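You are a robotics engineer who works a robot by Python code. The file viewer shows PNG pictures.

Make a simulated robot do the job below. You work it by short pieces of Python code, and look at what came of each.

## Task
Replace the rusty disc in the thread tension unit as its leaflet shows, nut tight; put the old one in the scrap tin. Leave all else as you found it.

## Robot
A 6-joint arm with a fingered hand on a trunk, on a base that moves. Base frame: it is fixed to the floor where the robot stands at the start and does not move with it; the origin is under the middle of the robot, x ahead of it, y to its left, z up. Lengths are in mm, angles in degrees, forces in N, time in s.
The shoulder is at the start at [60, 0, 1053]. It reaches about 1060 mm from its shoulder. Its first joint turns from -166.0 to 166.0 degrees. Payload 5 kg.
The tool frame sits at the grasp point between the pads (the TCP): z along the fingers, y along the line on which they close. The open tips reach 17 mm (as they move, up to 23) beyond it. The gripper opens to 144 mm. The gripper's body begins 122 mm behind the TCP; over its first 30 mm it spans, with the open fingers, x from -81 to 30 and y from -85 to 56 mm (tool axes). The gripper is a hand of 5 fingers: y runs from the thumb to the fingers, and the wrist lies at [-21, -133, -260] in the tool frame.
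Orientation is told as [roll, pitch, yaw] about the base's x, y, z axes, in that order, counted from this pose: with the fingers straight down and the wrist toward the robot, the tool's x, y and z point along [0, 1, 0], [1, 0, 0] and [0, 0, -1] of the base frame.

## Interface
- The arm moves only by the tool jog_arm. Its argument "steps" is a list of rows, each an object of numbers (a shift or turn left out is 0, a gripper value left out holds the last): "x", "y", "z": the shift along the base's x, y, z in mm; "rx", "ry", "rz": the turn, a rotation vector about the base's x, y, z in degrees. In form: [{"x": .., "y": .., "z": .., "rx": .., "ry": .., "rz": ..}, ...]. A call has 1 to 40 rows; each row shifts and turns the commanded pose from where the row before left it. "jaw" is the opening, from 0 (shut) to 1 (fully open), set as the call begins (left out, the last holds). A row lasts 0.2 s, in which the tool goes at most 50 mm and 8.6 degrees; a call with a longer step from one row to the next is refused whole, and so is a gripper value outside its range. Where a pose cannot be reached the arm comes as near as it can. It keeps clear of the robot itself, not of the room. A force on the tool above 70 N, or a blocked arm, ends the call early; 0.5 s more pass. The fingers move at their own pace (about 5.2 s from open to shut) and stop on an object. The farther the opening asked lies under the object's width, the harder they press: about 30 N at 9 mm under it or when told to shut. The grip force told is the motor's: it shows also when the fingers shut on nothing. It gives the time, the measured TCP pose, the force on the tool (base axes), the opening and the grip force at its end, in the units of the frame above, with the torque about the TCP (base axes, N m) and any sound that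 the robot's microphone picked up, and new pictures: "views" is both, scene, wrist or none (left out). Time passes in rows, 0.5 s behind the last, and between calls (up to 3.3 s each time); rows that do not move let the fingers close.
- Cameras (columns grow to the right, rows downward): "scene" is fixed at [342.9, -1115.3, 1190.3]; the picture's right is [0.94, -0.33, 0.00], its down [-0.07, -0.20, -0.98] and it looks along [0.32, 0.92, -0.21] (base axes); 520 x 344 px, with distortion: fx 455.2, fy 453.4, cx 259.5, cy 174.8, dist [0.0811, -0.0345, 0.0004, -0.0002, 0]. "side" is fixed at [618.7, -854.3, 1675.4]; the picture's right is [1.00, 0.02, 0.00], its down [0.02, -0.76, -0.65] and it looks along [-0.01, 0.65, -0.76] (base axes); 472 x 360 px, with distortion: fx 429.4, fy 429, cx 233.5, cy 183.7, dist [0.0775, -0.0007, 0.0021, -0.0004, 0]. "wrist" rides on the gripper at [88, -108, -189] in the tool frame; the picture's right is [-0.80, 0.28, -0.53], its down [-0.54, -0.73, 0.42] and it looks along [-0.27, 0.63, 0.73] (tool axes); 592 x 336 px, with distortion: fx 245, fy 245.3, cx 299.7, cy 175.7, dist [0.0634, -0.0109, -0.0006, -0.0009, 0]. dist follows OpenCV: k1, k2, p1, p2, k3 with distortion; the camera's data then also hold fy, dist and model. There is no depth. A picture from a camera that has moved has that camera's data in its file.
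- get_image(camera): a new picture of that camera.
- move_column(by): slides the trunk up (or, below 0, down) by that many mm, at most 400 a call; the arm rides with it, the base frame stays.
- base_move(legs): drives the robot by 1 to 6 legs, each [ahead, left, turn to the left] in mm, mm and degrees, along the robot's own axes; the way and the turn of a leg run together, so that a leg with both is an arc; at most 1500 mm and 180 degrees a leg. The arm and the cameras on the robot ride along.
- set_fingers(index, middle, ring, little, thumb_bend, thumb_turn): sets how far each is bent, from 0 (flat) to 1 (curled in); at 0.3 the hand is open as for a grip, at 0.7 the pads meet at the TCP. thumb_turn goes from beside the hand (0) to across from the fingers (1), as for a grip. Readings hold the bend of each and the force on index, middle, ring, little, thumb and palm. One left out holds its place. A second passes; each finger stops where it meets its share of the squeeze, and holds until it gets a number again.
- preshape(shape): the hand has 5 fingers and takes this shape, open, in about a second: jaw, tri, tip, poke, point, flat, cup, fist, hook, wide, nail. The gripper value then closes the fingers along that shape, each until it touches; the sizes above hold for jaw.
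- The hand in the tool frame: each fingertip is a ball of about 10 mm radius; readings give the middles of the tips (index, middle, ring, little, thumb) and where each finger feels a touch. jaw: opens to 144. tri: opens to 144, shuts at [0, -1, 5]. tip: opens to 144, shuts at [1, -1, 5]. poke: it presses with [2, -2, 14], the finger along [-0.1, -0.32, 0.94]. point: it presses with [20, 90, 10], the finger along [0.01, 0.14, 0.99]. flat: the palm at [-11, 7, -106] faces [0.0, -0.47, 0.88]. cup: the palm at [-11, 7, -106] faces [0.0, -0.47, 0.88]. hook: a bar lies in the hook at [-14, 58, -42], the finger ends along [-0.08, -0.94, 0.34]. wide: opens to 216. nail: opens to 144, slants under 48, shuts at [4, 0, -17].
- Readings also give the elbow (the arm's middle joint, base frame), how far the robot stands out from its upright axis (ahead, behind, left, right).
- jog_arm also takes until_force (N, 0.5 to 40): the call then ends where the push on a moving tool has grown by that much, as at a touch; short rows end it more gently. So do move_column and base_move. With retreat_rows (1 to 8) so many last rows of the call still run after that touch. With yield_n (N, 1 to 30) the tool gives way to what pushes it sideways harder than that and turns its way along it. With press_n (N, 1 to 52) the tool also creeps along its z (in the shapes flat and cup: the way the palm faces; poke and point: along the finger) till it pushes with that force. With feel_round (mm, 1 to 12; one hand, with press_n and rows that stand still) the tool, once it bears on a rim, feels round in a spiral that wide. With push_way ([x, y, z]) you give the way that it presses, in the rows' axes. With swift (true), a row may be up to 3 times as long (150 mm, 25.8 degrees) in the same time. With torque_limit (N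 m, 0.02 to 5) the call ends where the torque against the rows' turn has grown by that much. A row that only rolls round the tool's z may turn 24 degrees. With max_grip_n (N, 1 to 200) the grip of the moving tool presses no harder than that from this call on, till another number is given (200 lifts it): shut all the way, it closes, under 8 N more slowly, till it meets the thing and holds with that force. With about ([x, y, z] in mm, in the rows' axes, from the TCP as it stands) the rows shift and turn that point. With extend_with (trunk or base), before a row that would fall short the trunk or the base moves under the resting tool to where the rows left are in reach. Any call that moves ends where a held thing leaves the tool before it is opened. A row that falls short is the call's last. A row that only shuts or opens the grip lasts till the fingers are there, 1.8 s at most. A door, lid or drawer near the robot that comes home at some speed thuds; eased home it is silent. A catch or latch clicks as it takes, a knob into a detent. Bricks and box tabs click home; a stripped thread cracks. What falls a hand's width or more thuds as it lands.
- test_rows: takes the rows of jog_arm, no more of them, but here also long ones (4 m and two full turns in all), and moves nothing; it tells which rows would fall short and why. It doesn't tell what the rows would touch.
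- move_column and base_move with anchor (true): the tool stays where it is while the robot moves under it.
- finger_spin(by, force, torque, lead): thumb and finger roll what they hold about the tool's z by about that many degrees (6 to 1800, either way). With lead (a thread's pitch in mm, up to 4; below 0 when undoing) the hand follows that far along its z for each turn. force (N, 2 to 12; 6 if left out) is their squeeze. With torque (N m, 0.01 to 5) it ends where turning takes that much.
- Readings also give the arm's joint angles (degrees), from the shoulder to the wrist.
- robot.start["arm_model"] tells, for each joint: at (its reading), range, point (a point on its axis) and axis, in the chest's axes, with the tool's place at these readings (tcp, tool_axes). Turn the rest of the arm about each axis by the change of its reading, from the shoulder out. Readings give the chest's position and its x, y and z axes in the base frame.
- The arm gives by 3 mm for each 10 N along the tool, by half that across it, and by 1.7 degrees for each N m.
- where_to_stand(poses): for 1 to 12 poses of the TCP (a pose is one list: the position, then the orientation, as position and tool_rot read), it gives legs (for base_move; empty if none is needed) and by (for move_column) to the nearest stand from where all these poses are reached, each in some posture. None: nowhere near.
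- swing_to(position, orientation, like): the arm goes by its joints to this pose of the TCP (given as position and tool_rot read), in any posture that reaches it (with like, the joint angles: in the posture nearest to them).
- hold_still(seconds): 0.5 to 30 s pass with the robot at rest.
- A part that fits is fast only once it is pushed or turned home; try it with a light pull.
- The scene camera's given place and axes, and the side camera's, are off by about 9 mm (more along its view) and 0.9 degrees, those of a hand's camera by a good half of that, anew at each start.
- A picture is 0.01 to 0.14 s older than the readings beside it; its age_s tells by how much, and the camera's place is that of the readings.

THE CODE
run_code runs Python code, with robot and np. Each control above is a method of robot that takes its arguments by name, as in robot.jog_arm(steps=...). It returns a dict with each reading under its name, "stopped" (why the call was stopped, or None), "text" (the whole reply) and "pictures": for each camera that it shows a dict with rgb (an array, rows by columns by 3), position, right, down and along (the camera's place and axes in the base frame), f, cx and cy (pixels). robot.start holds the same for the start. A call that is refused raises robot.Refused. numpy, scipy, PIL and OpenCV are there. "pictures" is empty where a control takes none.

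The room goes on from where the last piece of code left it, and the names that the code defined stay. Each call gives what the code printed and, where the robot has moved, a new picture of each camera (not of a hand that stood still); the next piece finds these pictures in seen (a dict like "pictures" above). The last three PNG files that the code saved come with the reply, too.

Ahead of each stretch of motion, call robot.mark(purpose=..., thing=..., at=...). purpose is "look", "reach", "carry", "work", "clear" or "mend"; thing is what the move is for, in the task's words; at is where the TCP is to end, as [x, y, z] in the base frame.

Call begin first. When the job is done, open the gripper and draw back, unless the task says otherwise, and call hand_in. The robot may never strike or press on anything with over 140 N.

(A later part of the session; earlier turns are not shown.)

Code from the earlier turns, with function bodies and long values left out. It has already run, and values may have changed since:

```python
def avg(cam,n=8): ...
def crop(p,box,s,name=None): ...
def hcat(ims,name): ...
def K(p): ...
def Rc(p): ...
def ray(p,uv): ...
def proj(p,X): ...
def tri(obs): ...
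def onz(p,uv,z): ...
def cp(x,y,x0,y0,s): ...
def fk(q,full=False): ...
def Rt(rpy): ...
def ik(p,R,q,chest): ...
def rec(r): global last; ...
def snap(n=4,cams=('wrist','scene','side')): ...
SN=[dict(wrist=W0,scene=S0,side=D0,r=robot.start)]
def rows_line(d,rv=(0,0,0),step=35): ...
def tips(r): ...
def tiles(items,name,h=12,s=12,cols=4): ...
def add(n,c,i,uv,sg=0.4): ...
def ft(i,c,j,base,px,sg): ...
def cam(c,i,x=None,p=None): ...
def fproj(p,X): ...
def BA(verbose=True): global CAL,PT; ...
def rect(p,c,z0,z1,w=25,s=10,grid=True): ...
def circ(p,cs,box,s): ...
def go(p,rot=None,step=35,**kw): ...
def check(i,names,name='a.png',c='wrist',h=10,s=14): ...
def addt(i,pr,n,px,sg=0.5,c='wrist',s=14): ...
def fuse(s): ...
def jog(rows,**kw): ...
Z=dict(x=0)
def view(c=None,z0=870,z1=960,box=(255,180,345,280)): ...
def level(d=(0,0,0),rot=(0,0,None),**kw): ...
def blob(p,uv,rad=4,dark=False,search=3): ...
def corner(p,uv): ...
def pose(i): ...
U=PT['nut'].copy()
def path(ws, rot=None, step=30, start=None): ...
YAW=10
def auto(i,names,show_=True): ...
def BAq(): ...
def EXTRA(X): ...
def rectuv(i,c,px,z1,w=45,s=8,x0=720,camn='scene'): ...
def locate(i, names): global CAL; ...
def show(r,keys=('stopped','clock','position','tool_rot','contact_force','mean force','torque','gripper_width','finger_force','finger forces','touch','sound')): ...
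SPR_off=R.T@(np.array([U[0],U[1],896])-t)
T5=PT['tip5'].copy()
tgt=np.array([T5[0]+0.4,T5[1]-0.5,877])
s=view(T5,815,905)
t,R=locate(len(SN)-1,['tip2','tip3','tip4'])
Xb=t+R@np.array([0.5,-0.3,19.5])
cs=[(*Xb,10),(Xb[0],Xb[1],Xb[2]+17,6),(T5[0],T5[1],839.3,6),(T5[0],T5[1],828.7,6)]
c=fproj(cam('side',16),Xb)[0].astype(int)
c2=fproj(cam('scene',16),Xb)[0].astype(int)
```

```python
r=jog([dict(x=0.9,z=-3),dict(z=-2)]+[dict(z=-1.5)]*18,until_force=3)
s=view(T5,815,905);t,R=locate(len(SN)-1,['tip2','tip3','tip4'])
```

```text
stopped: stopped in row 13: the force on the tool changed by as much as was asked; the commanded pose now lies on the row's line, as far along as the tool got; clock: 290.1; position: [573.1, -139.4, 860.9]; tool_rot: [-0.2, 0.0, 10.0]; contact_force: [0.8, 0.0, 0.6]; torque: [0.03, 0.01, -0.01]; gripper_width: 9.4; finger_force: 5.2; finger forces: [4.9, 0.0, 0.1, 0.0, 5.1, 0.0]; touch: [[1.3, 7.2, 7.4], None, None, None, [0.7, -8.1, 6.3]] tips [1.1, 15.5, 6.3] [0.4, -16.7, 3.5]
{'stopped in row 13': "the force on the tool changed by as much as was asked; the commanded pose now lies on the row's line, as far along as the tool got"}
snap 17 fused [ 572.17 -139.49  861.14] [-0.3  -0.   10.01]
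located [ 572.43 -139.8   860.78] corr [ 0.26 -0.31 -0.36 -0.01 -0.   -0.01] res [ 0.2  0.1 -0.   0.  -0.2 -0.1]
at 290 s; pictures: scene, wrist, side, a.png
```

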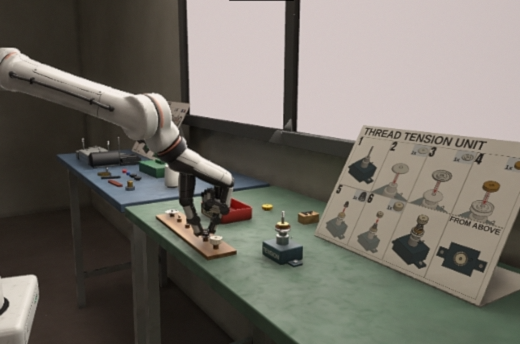

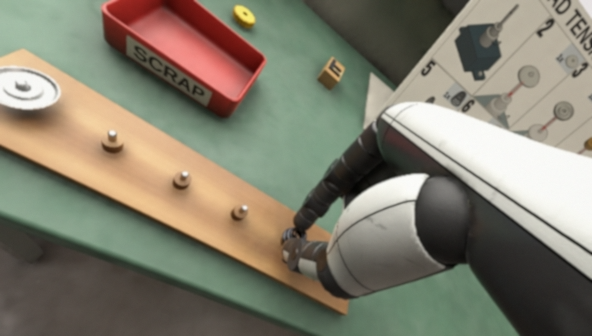

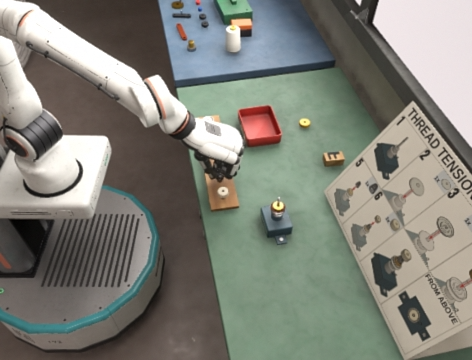

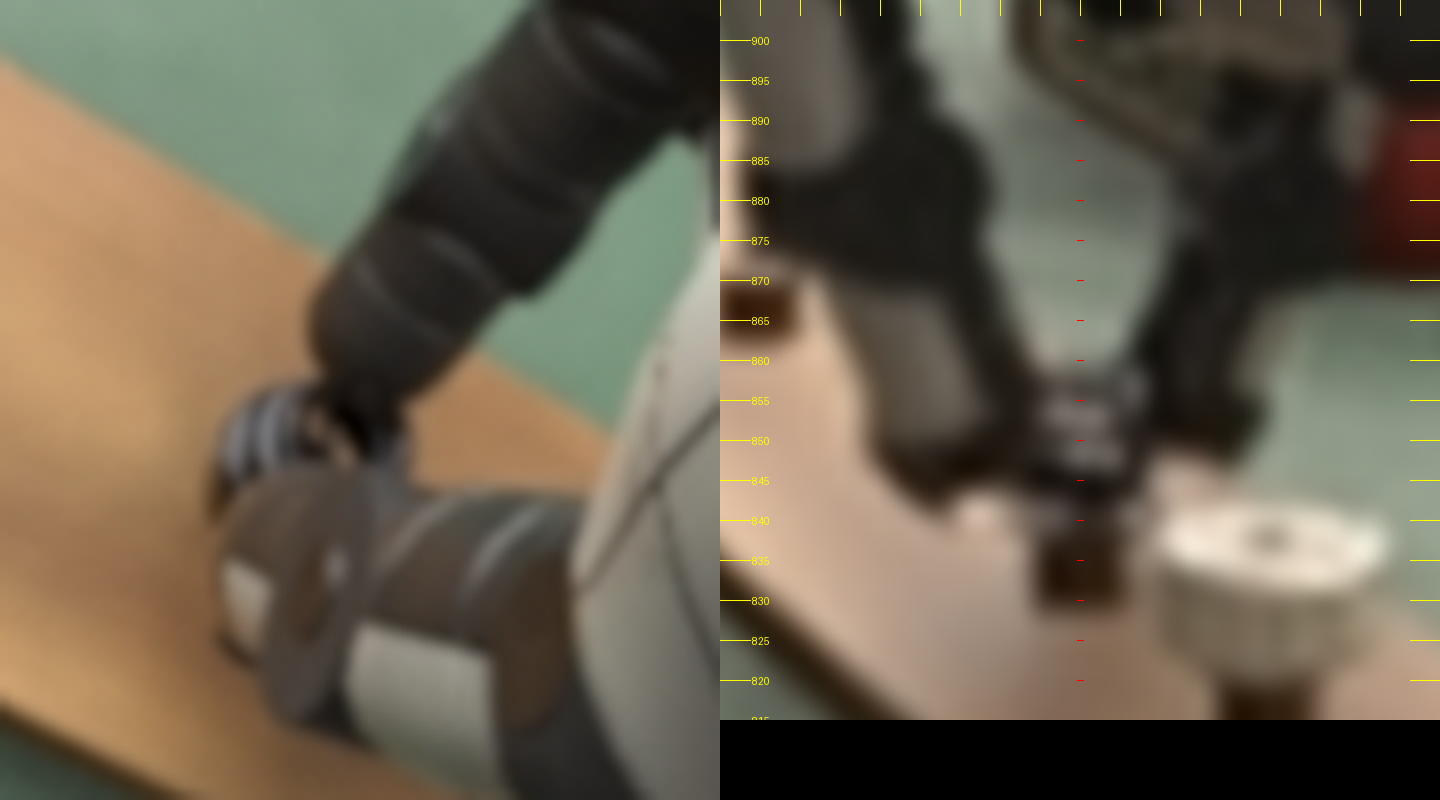

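```python
SPR_PARK=t.copy()
def show(r,keys=('stopped','clock','position','tool_rot','contact_force','mean force','torque','gripper_width','finger_force','finger forces','touch','sound')):
    print('; '.join(f'{k}: {r.get(k)}' for k in keys if k in r),'tips',r['fingertips'][0],r['fingertips'][4])
    ex=[k for k in r if k not in robot.start and k not in keys and not k.startswith(('joints allow','stopped'))]
    if ex: print({k:r[k] for k in ex})
robot.mark(purpose='clear',thing='spring',at=list(t+[0,0,30]))
r=jog([Z,Z],jaw=0.26)
robot.mark(purpose='reach',thing='brass washer',at=[U[0]+0.4,U[1]-0.4,902])
r=jog(path([t+[0,0,30],[635,-197,945],[700,-256,955],[U[0]+0.2,U[1]-0.4,945],[U[0]+0.2,U[1]-0.4,915]],rot=[0,0,YAW],step=[15,30,30,12,12]))
s=view();t,R=locate(len(SN)-1,['screw2'])
crop(s['scene'],(185,217,235,257),12,'b.png')
```

```text
stopped: None; clock: 292.1; position: [572.0, -139.9, 861.7]; tool_rot: [-0.2, 0.1, 10.0]; contact_force: [0.5, -0.5, 0.5]; mean force: [-0.18, -0.04, 0.23]; torque: [-0.02, -0.01, -0.02]; gripper_width: 35.2; finger_force: 0.1; finger forces: [0.0, 0.0, 0.0, 0.1, 0.0, 0.0] tips [-0.1, 28.7, 5.8] [-0.6, -30.9, 5.7]
stopped: None; clock: 295.7; position: [710.9, -266.2, 913.3]; tool_rot: [0.0, -0.3, 10.0]; contact_force: [-0.4, 0.1, 0.8]; torque: [-0.02, 0.0, 0.02]; gripper_width: 35.2; finger_force: 0.2; finger forces: [0.0, 0.0, 0.1, 0.0, 0.0, 0.0] tips [-0.1, 28.7, 5.8] [-0.6, -30.9, 5.7]
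snap 18 fused [ 710.7  -266.06  914.18] [-0.01 -0.3   9.99]
located [ 710.68 -265.59  914.14] corr [-0.02  0.47 -0.05  0.01  0.   -0.  ] res [-0.2 -0.1]
at 296 s; pictures: scene, wrist, side, a.png, b.png
```

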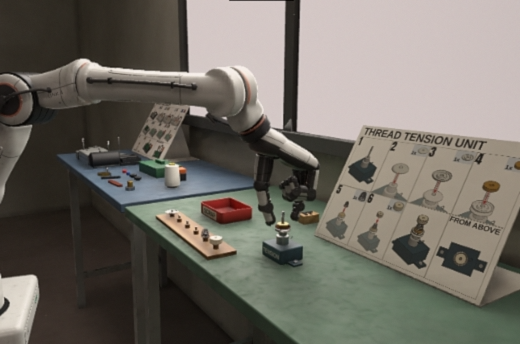

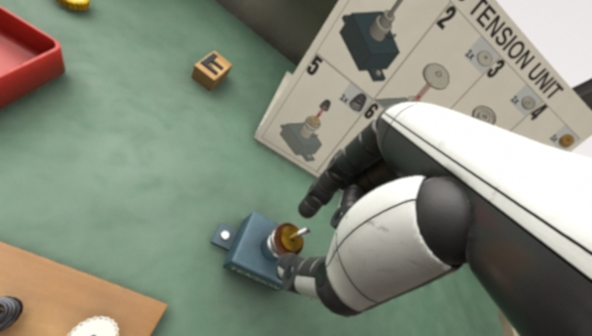

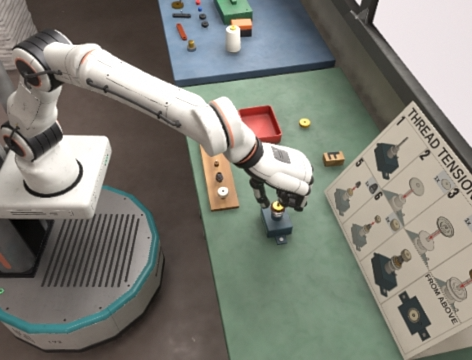

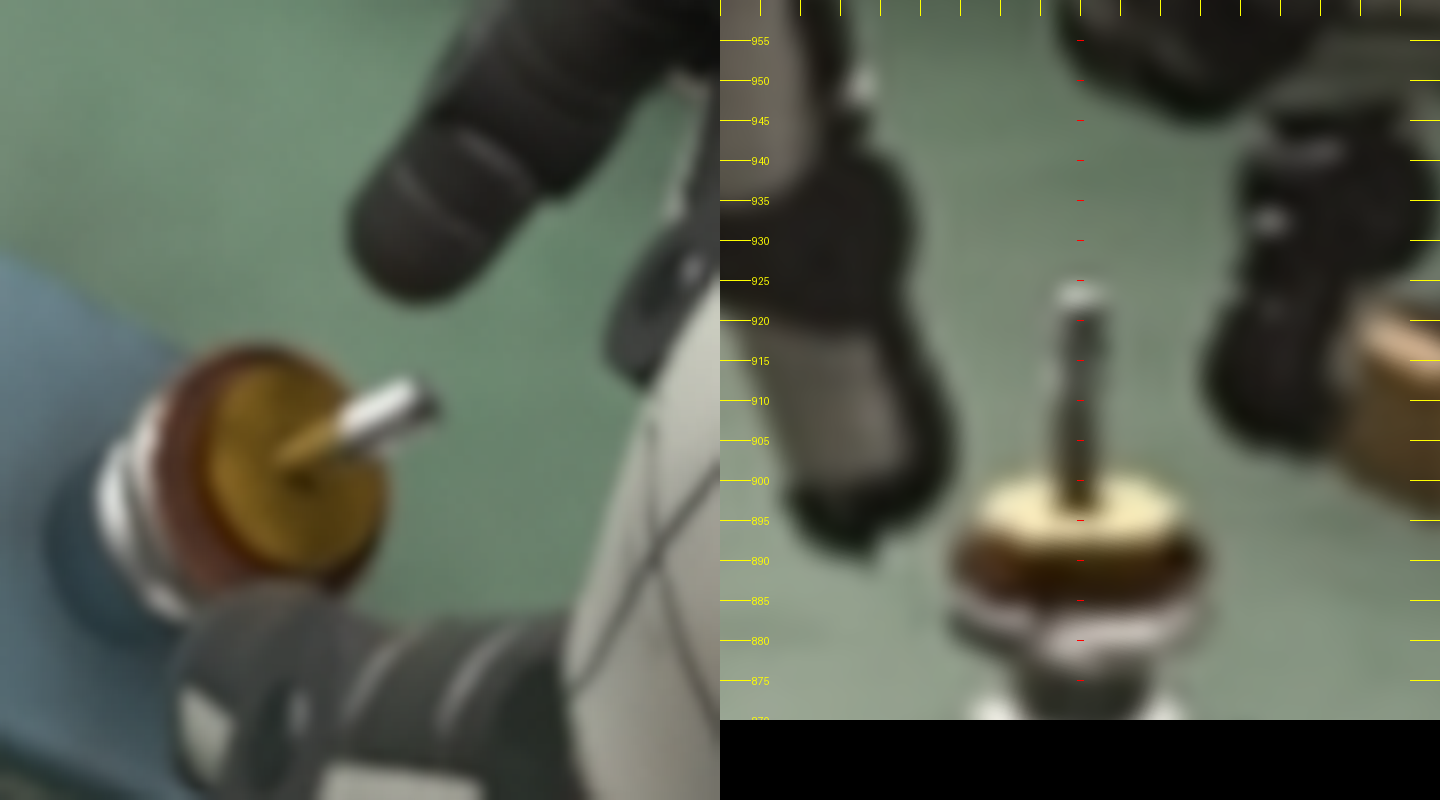

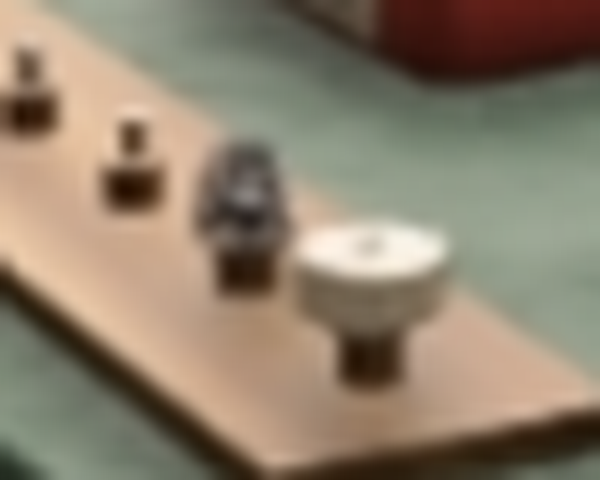

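```python
def gam(p,g=0.55):
    p=dict(p);p['rgb']=(255*(p['f32']/255)**g).clip(0,255).astype(np.uint8);return p
cs=[(U[0],U[1],896.5,13),(U[0],U[1],890.5,16),(U[0],U[1],882,16)]
hcat([circ(gam(cam('wrist',18)),cs,(264,218,314,264),14),circ(gam(cam('wrist',15)),cs,(248,226,298,272),14)],'a.png')
T1=2*PT['tip2']-PT['tip3'];print(T1)
cs=[(T1[0],T1[1],845.5,16),(T1[0],T1[1],845.5,8),(T1[0],T1[1],849,2)]
hcat([circ(cam('wrist',16),cs,(0,75,75,135),9),circ(cam('wrist',17),cs,(0,58,75,118),9)],'b.png')
hcat([crop(gam(cam('wrist',18)),(264,218,314,264),14),rect(gam(cam('scene',18)),U,870,910,w=22,s=16)],'c.png')
```

```text
[530.08  76.41 848.64]
at 296 s; pictures: a.png, b.png, c.png
```

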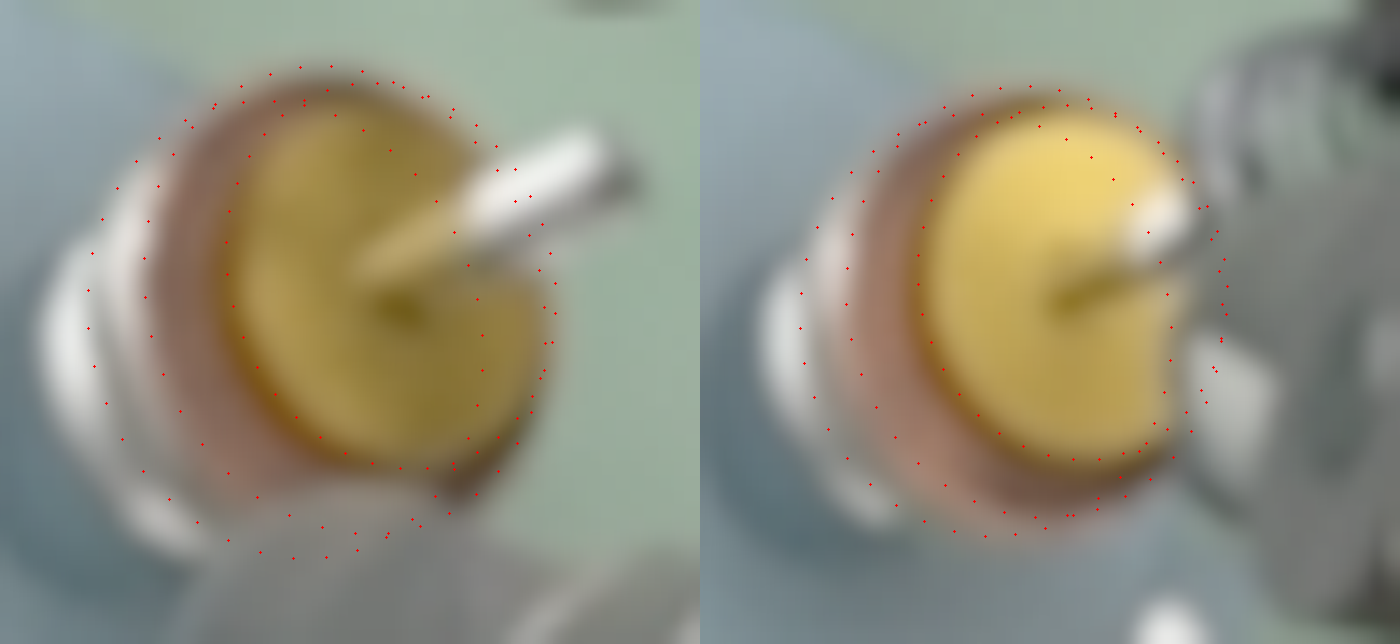

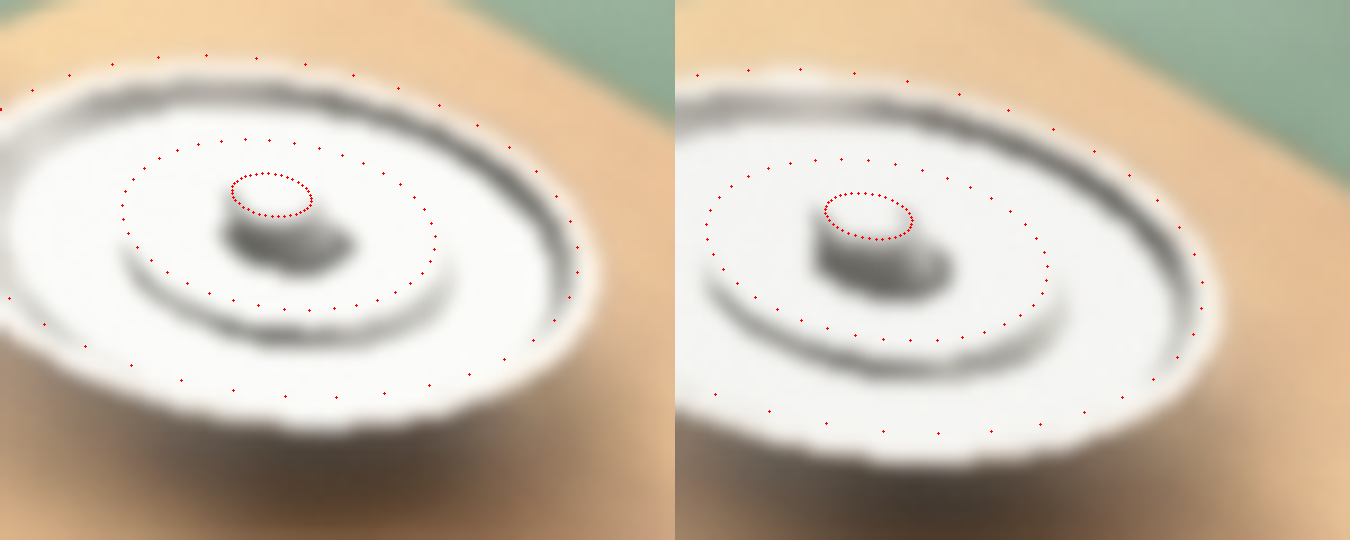

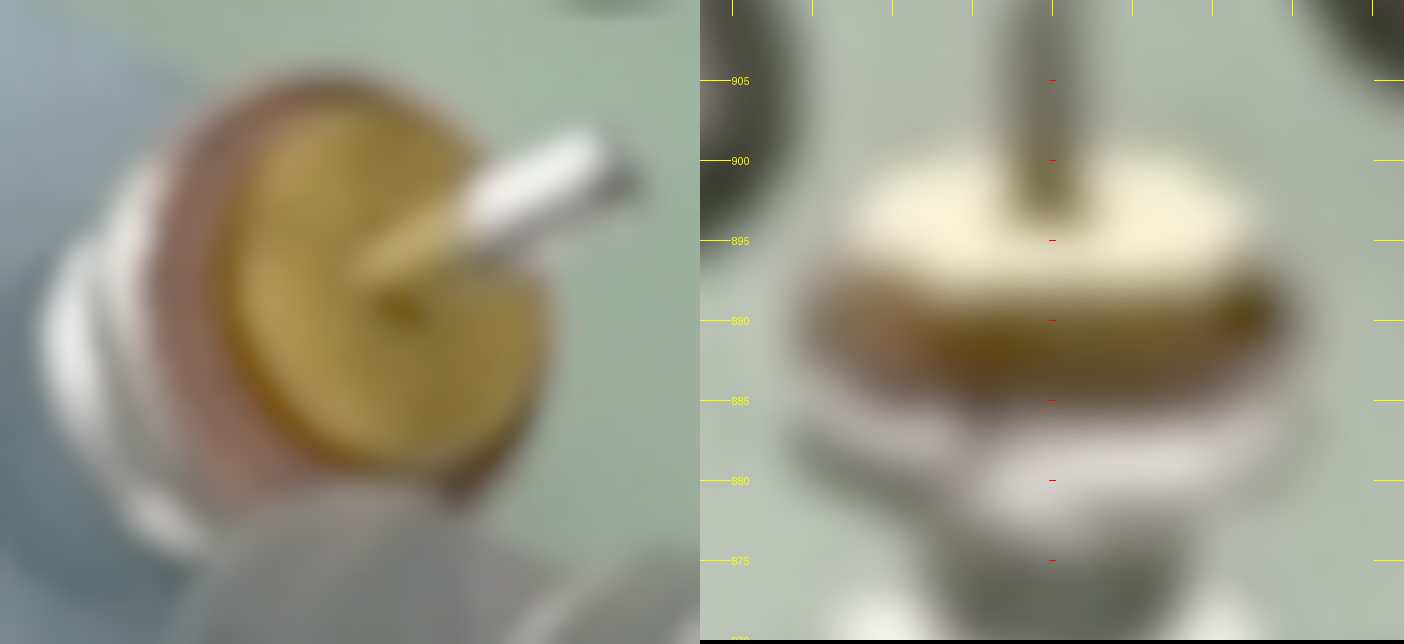

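```python
tg=np.array([U[0]+0.3,U[1]-0.4,903.8])
robot.mark(purpose='reach',thing='brass washer',at=list(tg))
r=jog(path([tg],step=6))
r=jog([Z]*4,jaw=0,max_grip_n=5)
s=view();t,R=locate(len(SN)-1,['screw2'])
```

```text
stopped: None; clock: 296.5; position: [709.8, -265.0, 904.1]; tool_rot: [0.0, -0.3, 10.0]; contact_force: [-0.7, 1.1, 0.4]; torque: [0.0, 0.01, 0.01]; gripper_width: 35.2; finger_force: 0.0; finger forces: [0.0, 0.1, 0.1, 0.0, 0.0, 0.0] tips [-0.1, 28.7, 5.8] [-0.6, -30.9, 5.7]
stopped: None; clock: 298.6; position: [710.0, -264.7, 904.5]; tool_rot: [0.0, -0.3, 10.0]; contact_force: [0.2, 0.4, 1.3]; mean force: [0.67, 0.41, 0.92]; torque: [0.0, 0.01, 0.0]; gripper_width: 17.2; finger_force: 4.8; finger forces: [5.8, 0.0, 0.1, 0.1, 4.7, 0.0]; touch: [[0.9, 10.6, 7.7], None, None, None, [-2.6, -12.5, 8.3]] tips [1.0, 18.0, 5.9] [0.5, -19.8, 4.3]
snap 19 fused [ 710.3  -264.36  904.71] [ 0.03 -0.33 10.  ]
located [ 710.38 -264.29  904.74] corr [ 0.07  0.07  0.02  0.   -0.   -0.  ] res [-0. -0.]
at 299 s; pictures: scene, wrist, side, a.png
```

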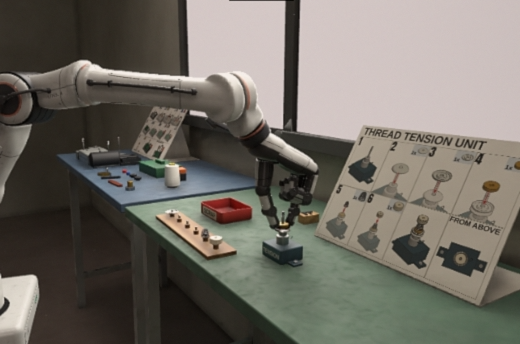

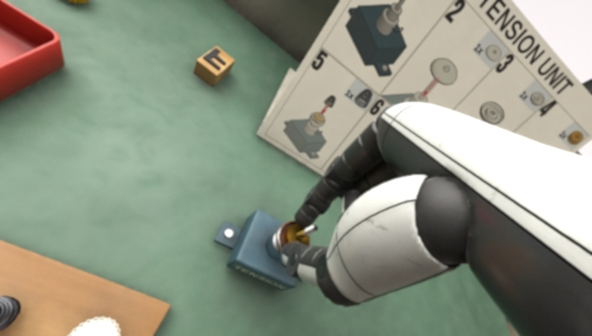

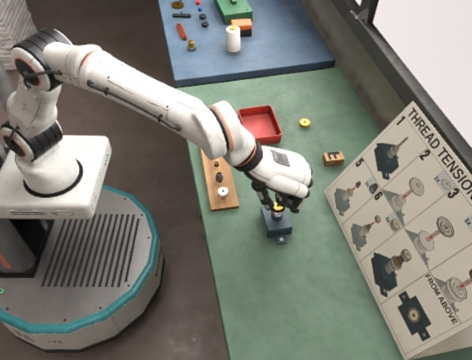

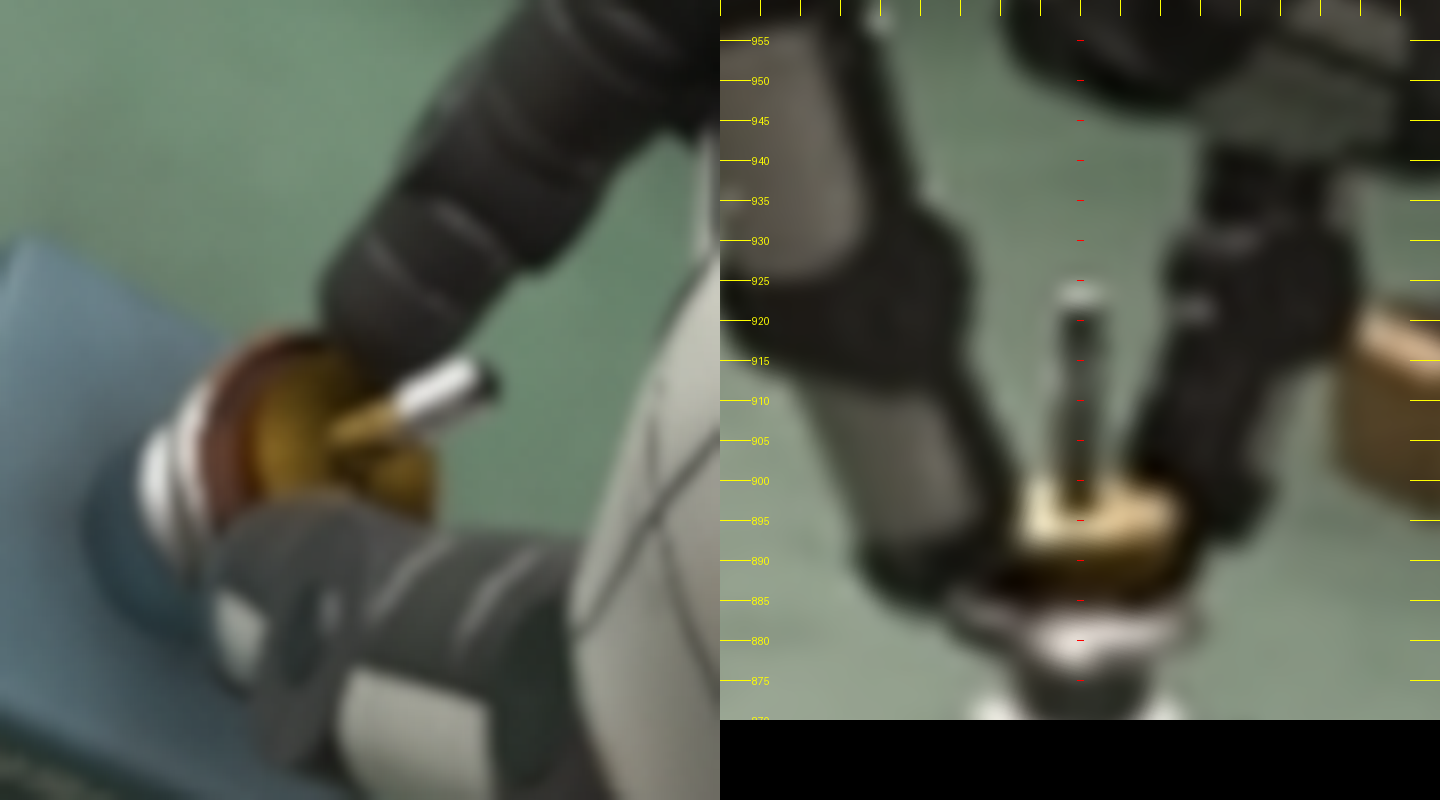

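```python
WSH_TCP=t.copy();T4=PT['tip4'].copy()
robot.mark(purpose='carry',thing='brass washer',at=[T4[0],T4[1],854])
r=jog([dict(z=2)]*2+[dict(z=3.5)]*4,until_force=5)
s=view();t,R=locate(len(SN)-1,['screw2'])
```

```text
stopped: stopped in row 5: the held thing left the tool; the commanded pose is now the measured one; clock: 299.9; position: [711.3, -264.2, 918.1]; tool_rot: [-0.1, -0.3, 10.0]; contact_force: [0.9, 0.2, -0.1]; torque: [-0.02, 0.01, 0.03]; gripper_width: 16.1; finger_force: 5.5; finger forces: [0.4, 0.0, 0.1, 0.0, 0.1, 0.1]; touch: [[0.0, 2.2, 3.7], None, None, None, None] tips [1.2, 11.0, 3.6] [-0.1, -15.0, 2.0]
snap 20 fused [ 710.82 -264.64  917.75] [-0.06 -0.35  9.99]
located [ 710.91 -264.78  917.8 ] corr [ 0.09 -0.14  0.05 -0.   -0.   -0.  ] res [0.1 0. ]
at 300 s; pictures: scene, wrist, side, a.png
```

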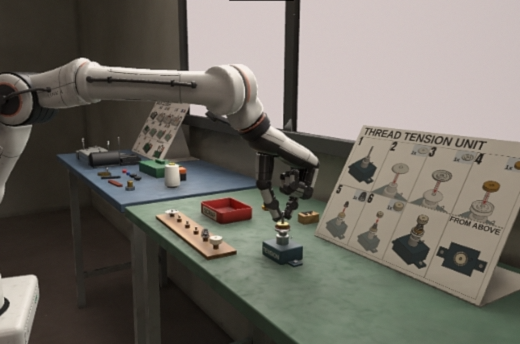

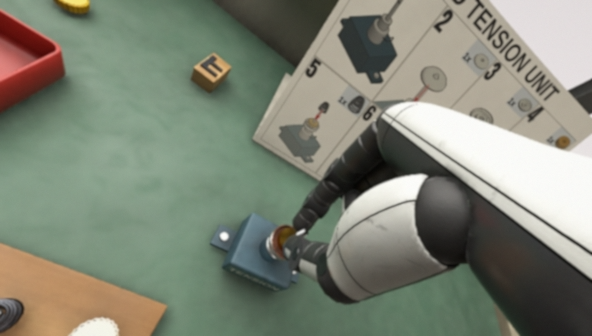

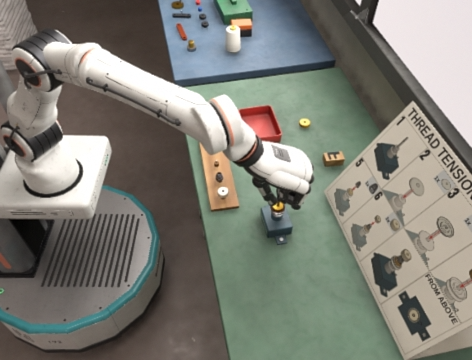

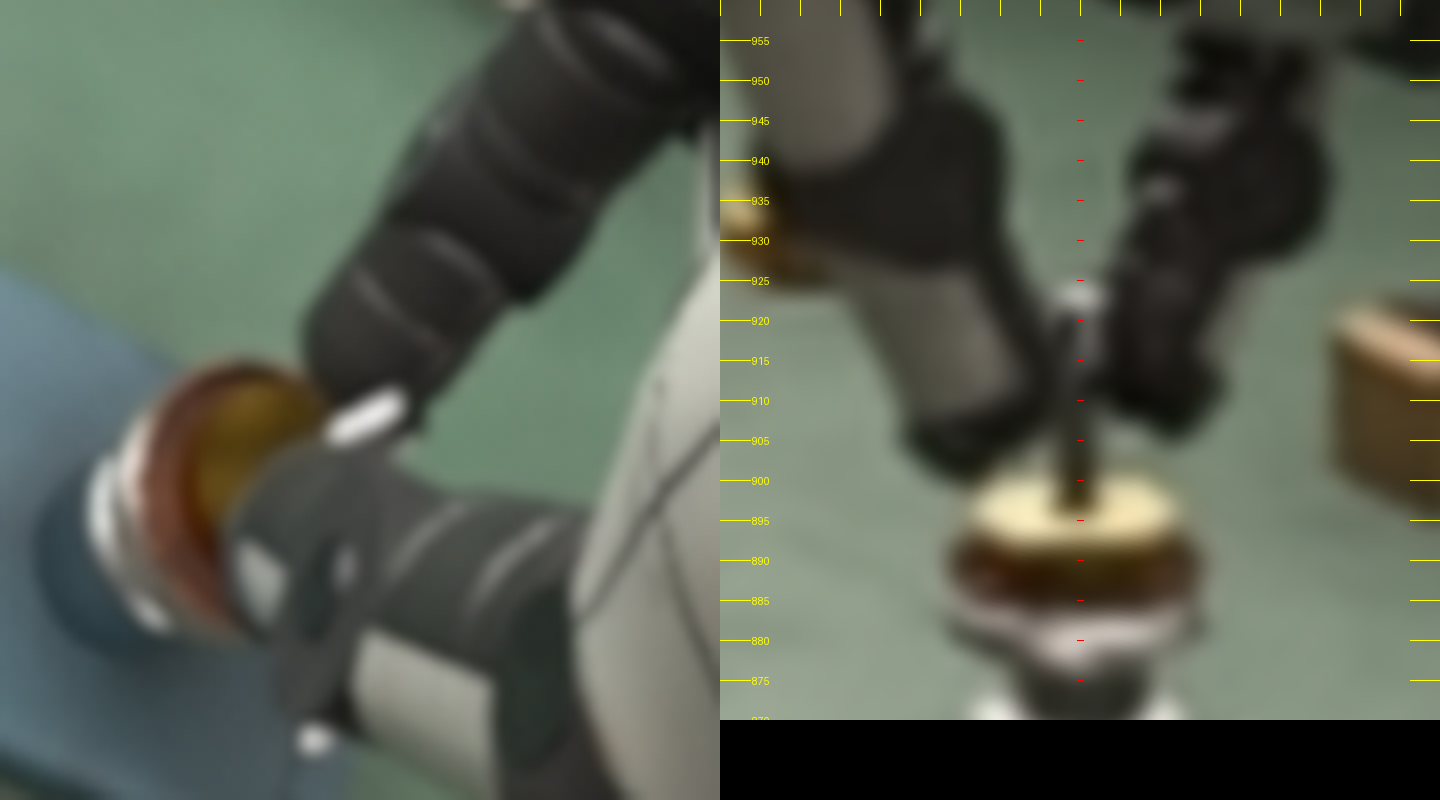

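```python
robot.mark(purpose='mend',thing='brass washer',at=[U[0]+0.3,U[1]-0.6,902])
r=jog([Z],jaw=0.15)
r=jog([dict(x=-0.1,y=-0.4,z=-5),dict(z=-5)]+[dict(z=-1.5)]*7,until_force=8)
s=view();t,R=locate(len(SN)-1,['screw2'])
```

```text
stopped: None; clock: 301.0; position: [711.3, -264.3, 917.9]; tool_rot: [0.0, -0.3, 10.0]; contact_force: [-0.3, 0.7, -0.5]; mean force: [-0.06, 0.2, -0.31]; torque: [-0.03, -0.01, -0.02]; gripper_width: 19.8; finger_force: 0.1; finger forces: [0.0, 0.0, 0.1, 0.0, 0.0, 0.1] tips [0.9, 20.1, 5.5] [0.0, -21.9, 4.5]
stopped: stopped in row 9: the force on the tool changed by as much as was asked; the commanded pose now lies on the row's line, as far along as the tool got; clock: 303.6; position: [710.5, -265.1, 900.9]; tool_rot: [0.0, -0.3, 10.0]; contact_force: [-0.3, 0.1, 1.5]; torque: [0.02, 0.04, 0.04]; gripper_width: 26.0; finger_force: 0.0; finger forces: [1.1, 0.0, 0.0, 0.0, 1.4, 0.1]; touch: [[0.1, 15.5, 12.6], None, None, None, [1.0, -16.2, 12.9]] tips [-0.4, 20.9, 4.7] [-0.1, -23.2, 3.8]
snap 21 fused [ 710.54 -265.2   901.68] [-0.03 -0.32  9.99]
located [ 710.67 -265.01  901.71] corr [ 0.13  0.19  0.04  0.   -0.   -0.  ] res [-0.  -0.1]
at 304 s; pictures: scene, wrist, side, a.png
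```

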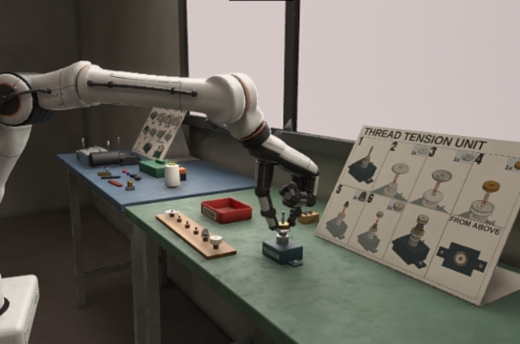

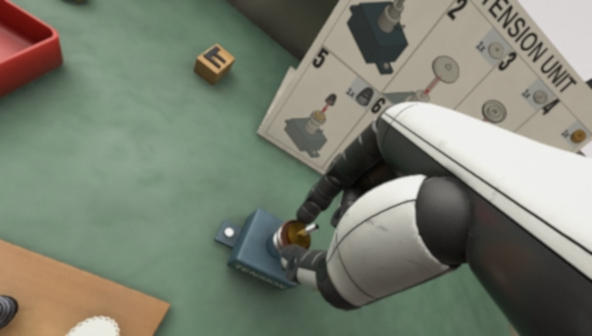

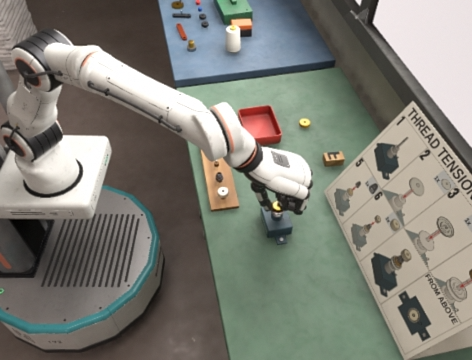

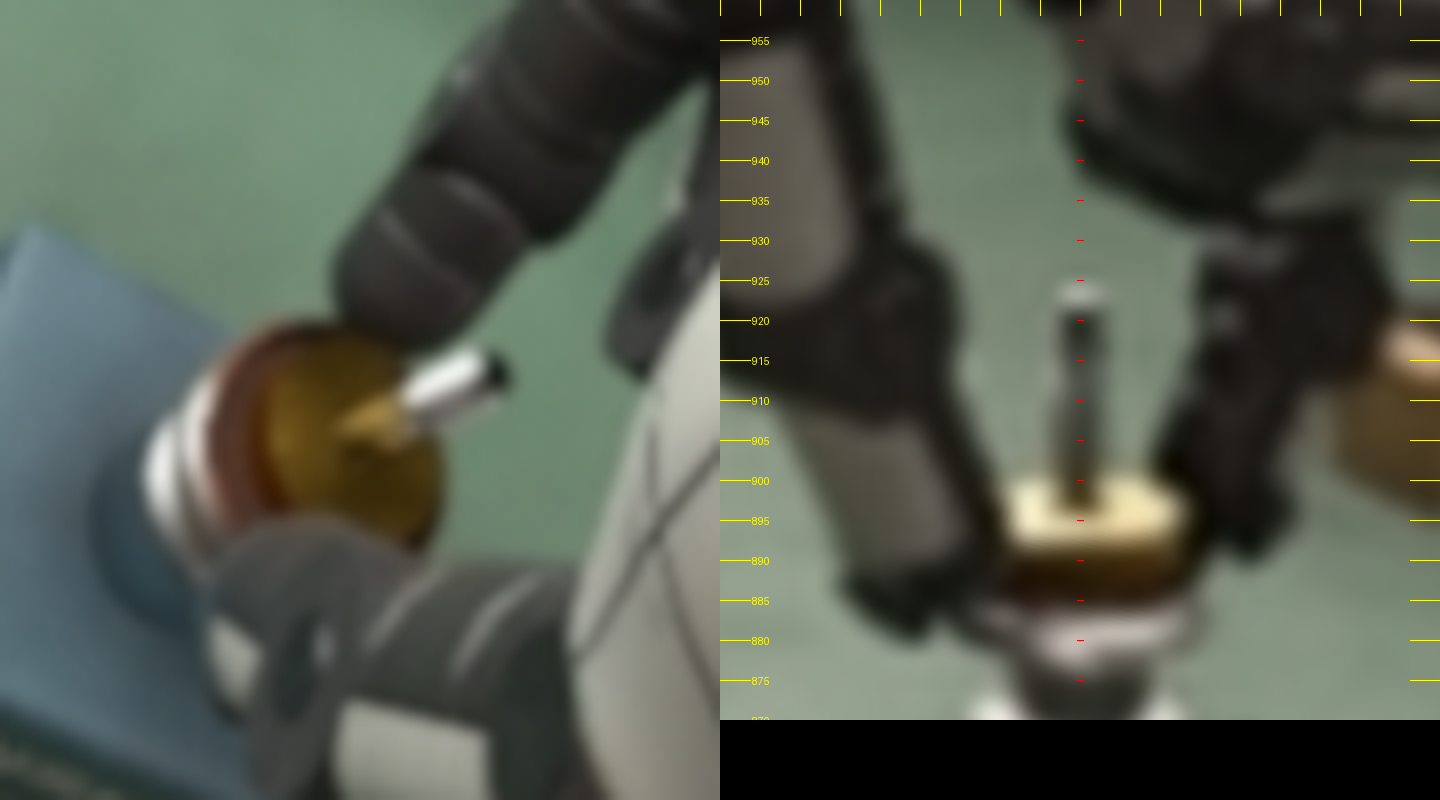

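```python
r=jog([dict(z=-1.2)]+[Z]*5,jaw=0,max_grip_n=7)
s=view();t,R=locate(len(SN)-1,['screw2'])
```

```text
stopped: None; clock: 305.2; position: [711.0, -265.1, 902.6]; tool_rot: [0.1, -0.4, 10.0]; contact_force: [1.2, -0.1, 5.0]; mean force: [0.02, -0.26, 4.29]; torque: [-0.02, -0.01, 0.0]; gripper_width: 20.1; finger_force: 6.9; finger forces: [7.2, 0.1, 0.0, 0.0, 6.3, 0.1]; touch: [[0.8, 13.1, 8.9], None, None, None, [-0.3, -14.2, 8.5]] tips [1.5, 18.0, 5.6] [-0.1, -20.2, 4.5]
snap 22 fused [ 710.73 -264.78  902.67] [-0.   -0.45  9.99]
located [ 710.86 -264.9   902.74] corr [ 0.13 -0.12  0.06 -0.   -0.   -0.  ] res [ 0.1 -0. ]
at 305 s; pictures: scene, wrist, side, a.png
```

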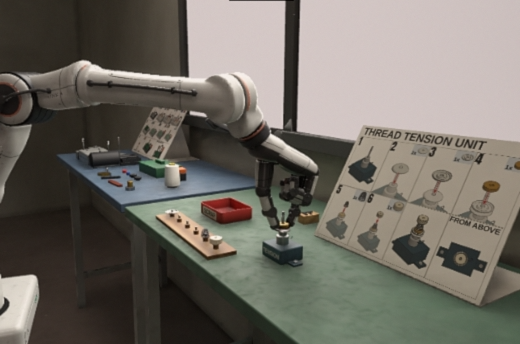

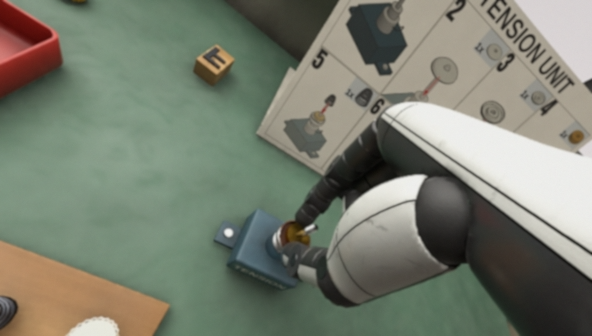

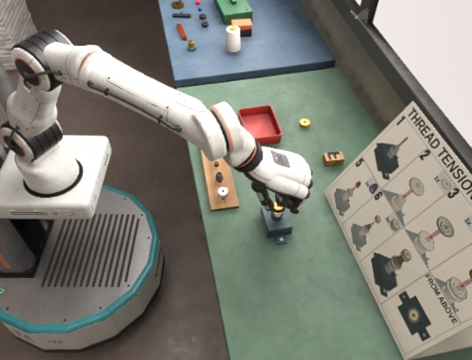

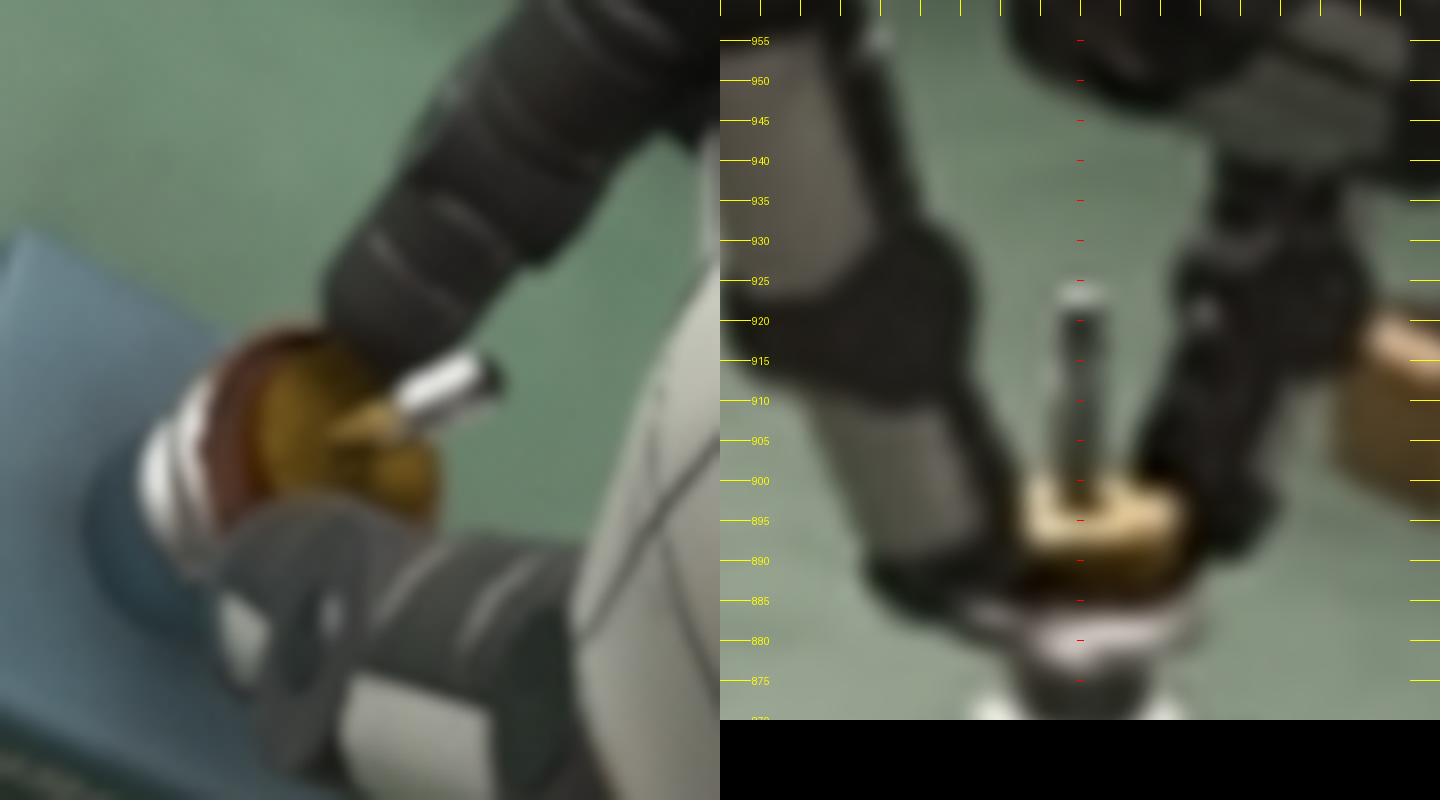

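```python
WSH_TCP=t.copy()
robot.mark(purpose='carry',thing='brass washer',at=[T4[0],T4[1],854])
r=jog([dict(z=1.5)]*2+[dict(z=3.5)]*4)
s=view();t,R=locate(len(SN)-1,['screw2'])
```

```text
stopped: None; clock: 306.9; position: [711.2, -266.3, 917.9]; tool_rot: [0.1, -0.3, 10.1]; contact_force: [-0.8, -0.2, 0.1]; torque: [-0.05, -0.01, -0.01]; gripper_width: 14.5; finger_force: 4.1; finger forces: [1.2, 0.0, 0.0, 0.0, 2.0, 0.0]; touch: [[0.3, 2.0, 3.8], None, None, None, [0.1, -3.2, 3.5]] tips [2.7, 11.3, 4.2] [0.8, -12.6, 3.1]
snap 23 fused [ 710.76 -265.65  918.06] [-0.01 -0.3  10.  ]
located [ 710.77 -265.28  918.03] corr [ 0.01  0.37 -0.03  0.01 -0.   -0.  ] res [-0.1 -0.1]
at 307 s; pictures: scene, wrist, side, a.png
```

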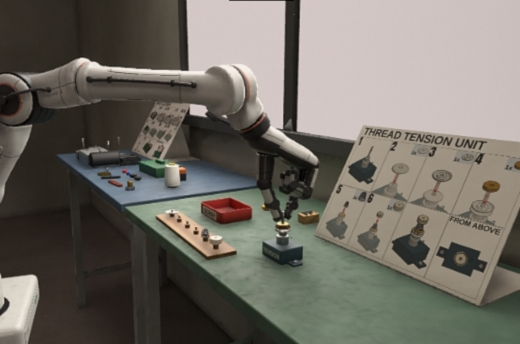

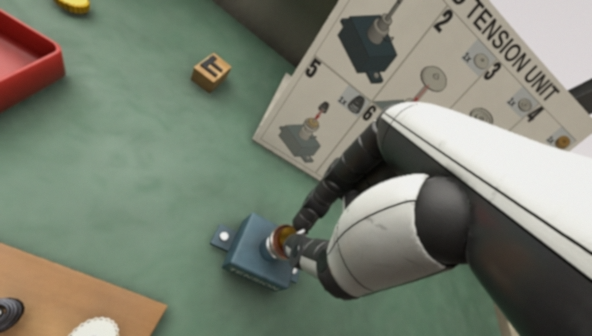

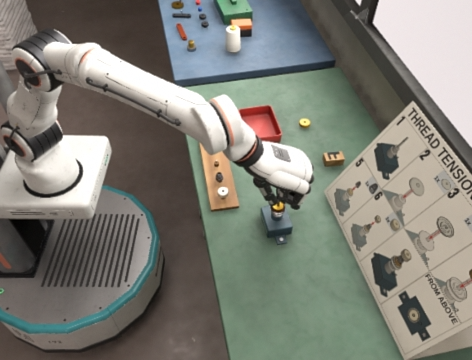

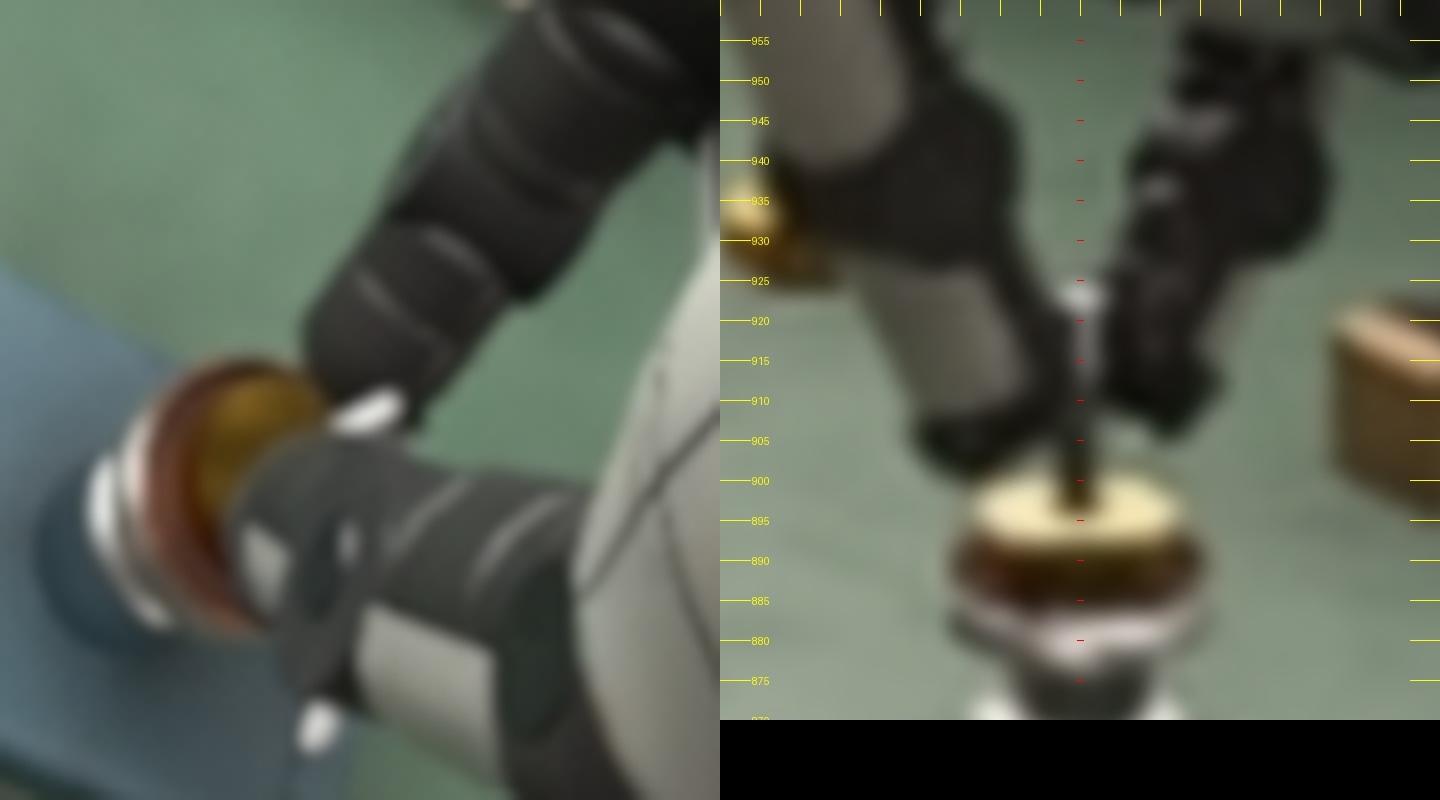

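```python
robot.mark(purpose='mend',thing='brass washer',at=[U[0],U[1]-1.5,898])
r=rec(robot.preshape(shape='nail'));show(r)
r=jog([Z]*2,jaw=0.25,max_grip_n=20)
s=view();t,R=locate(len(SN)-1,['screw2'])
```

```text
stopped: None; clock: 307.8; position: [711.3, -266.4, 917.9]; tool_rot: [0.1, -0.3, 10.1]; contact_force: [0.3, 0.4, 0.3]; torque: [-0.03, 0.0, -0.02]; gripper_width: 133.1; finger_force: 0.1; finger forces: [0.0, 0.1, 0.1, 0.0, 0.0, 0.0] tips [0.2, 78.0, 4.9] [-0.3, -78.9, 4.1]
stopped: None; clock: 310.0; position: [711.3, -266.4, 917.9]; tool_rot: [0.1, -0.3, 10.1]; contact_force: [-0.6, 0.3, 0.0]; mean force: [-0.08, 0.05, -0.02]; torque: [0.02, -0.03, 0.03]; gripper_width: 38.3; finger_force: 0.1; finger forces: [0.0, 0.0, 0.0, 0.0, 0.0, 0.1] tips [3.1, 29.3, -15.7] [2.1, -30.9, -18.3]
snap 24 fused [ 710.8  -265.65  918.02] [ 0.02 -0.29 10.04]
located [ 710.83 -265.33  918.01] corr [ 0.03  0.31 -0.02  0.01 -0.   -0.  ] res [-0.1 -0.1]
at 310 s; pictures: scene, wrist, side, a.png
```

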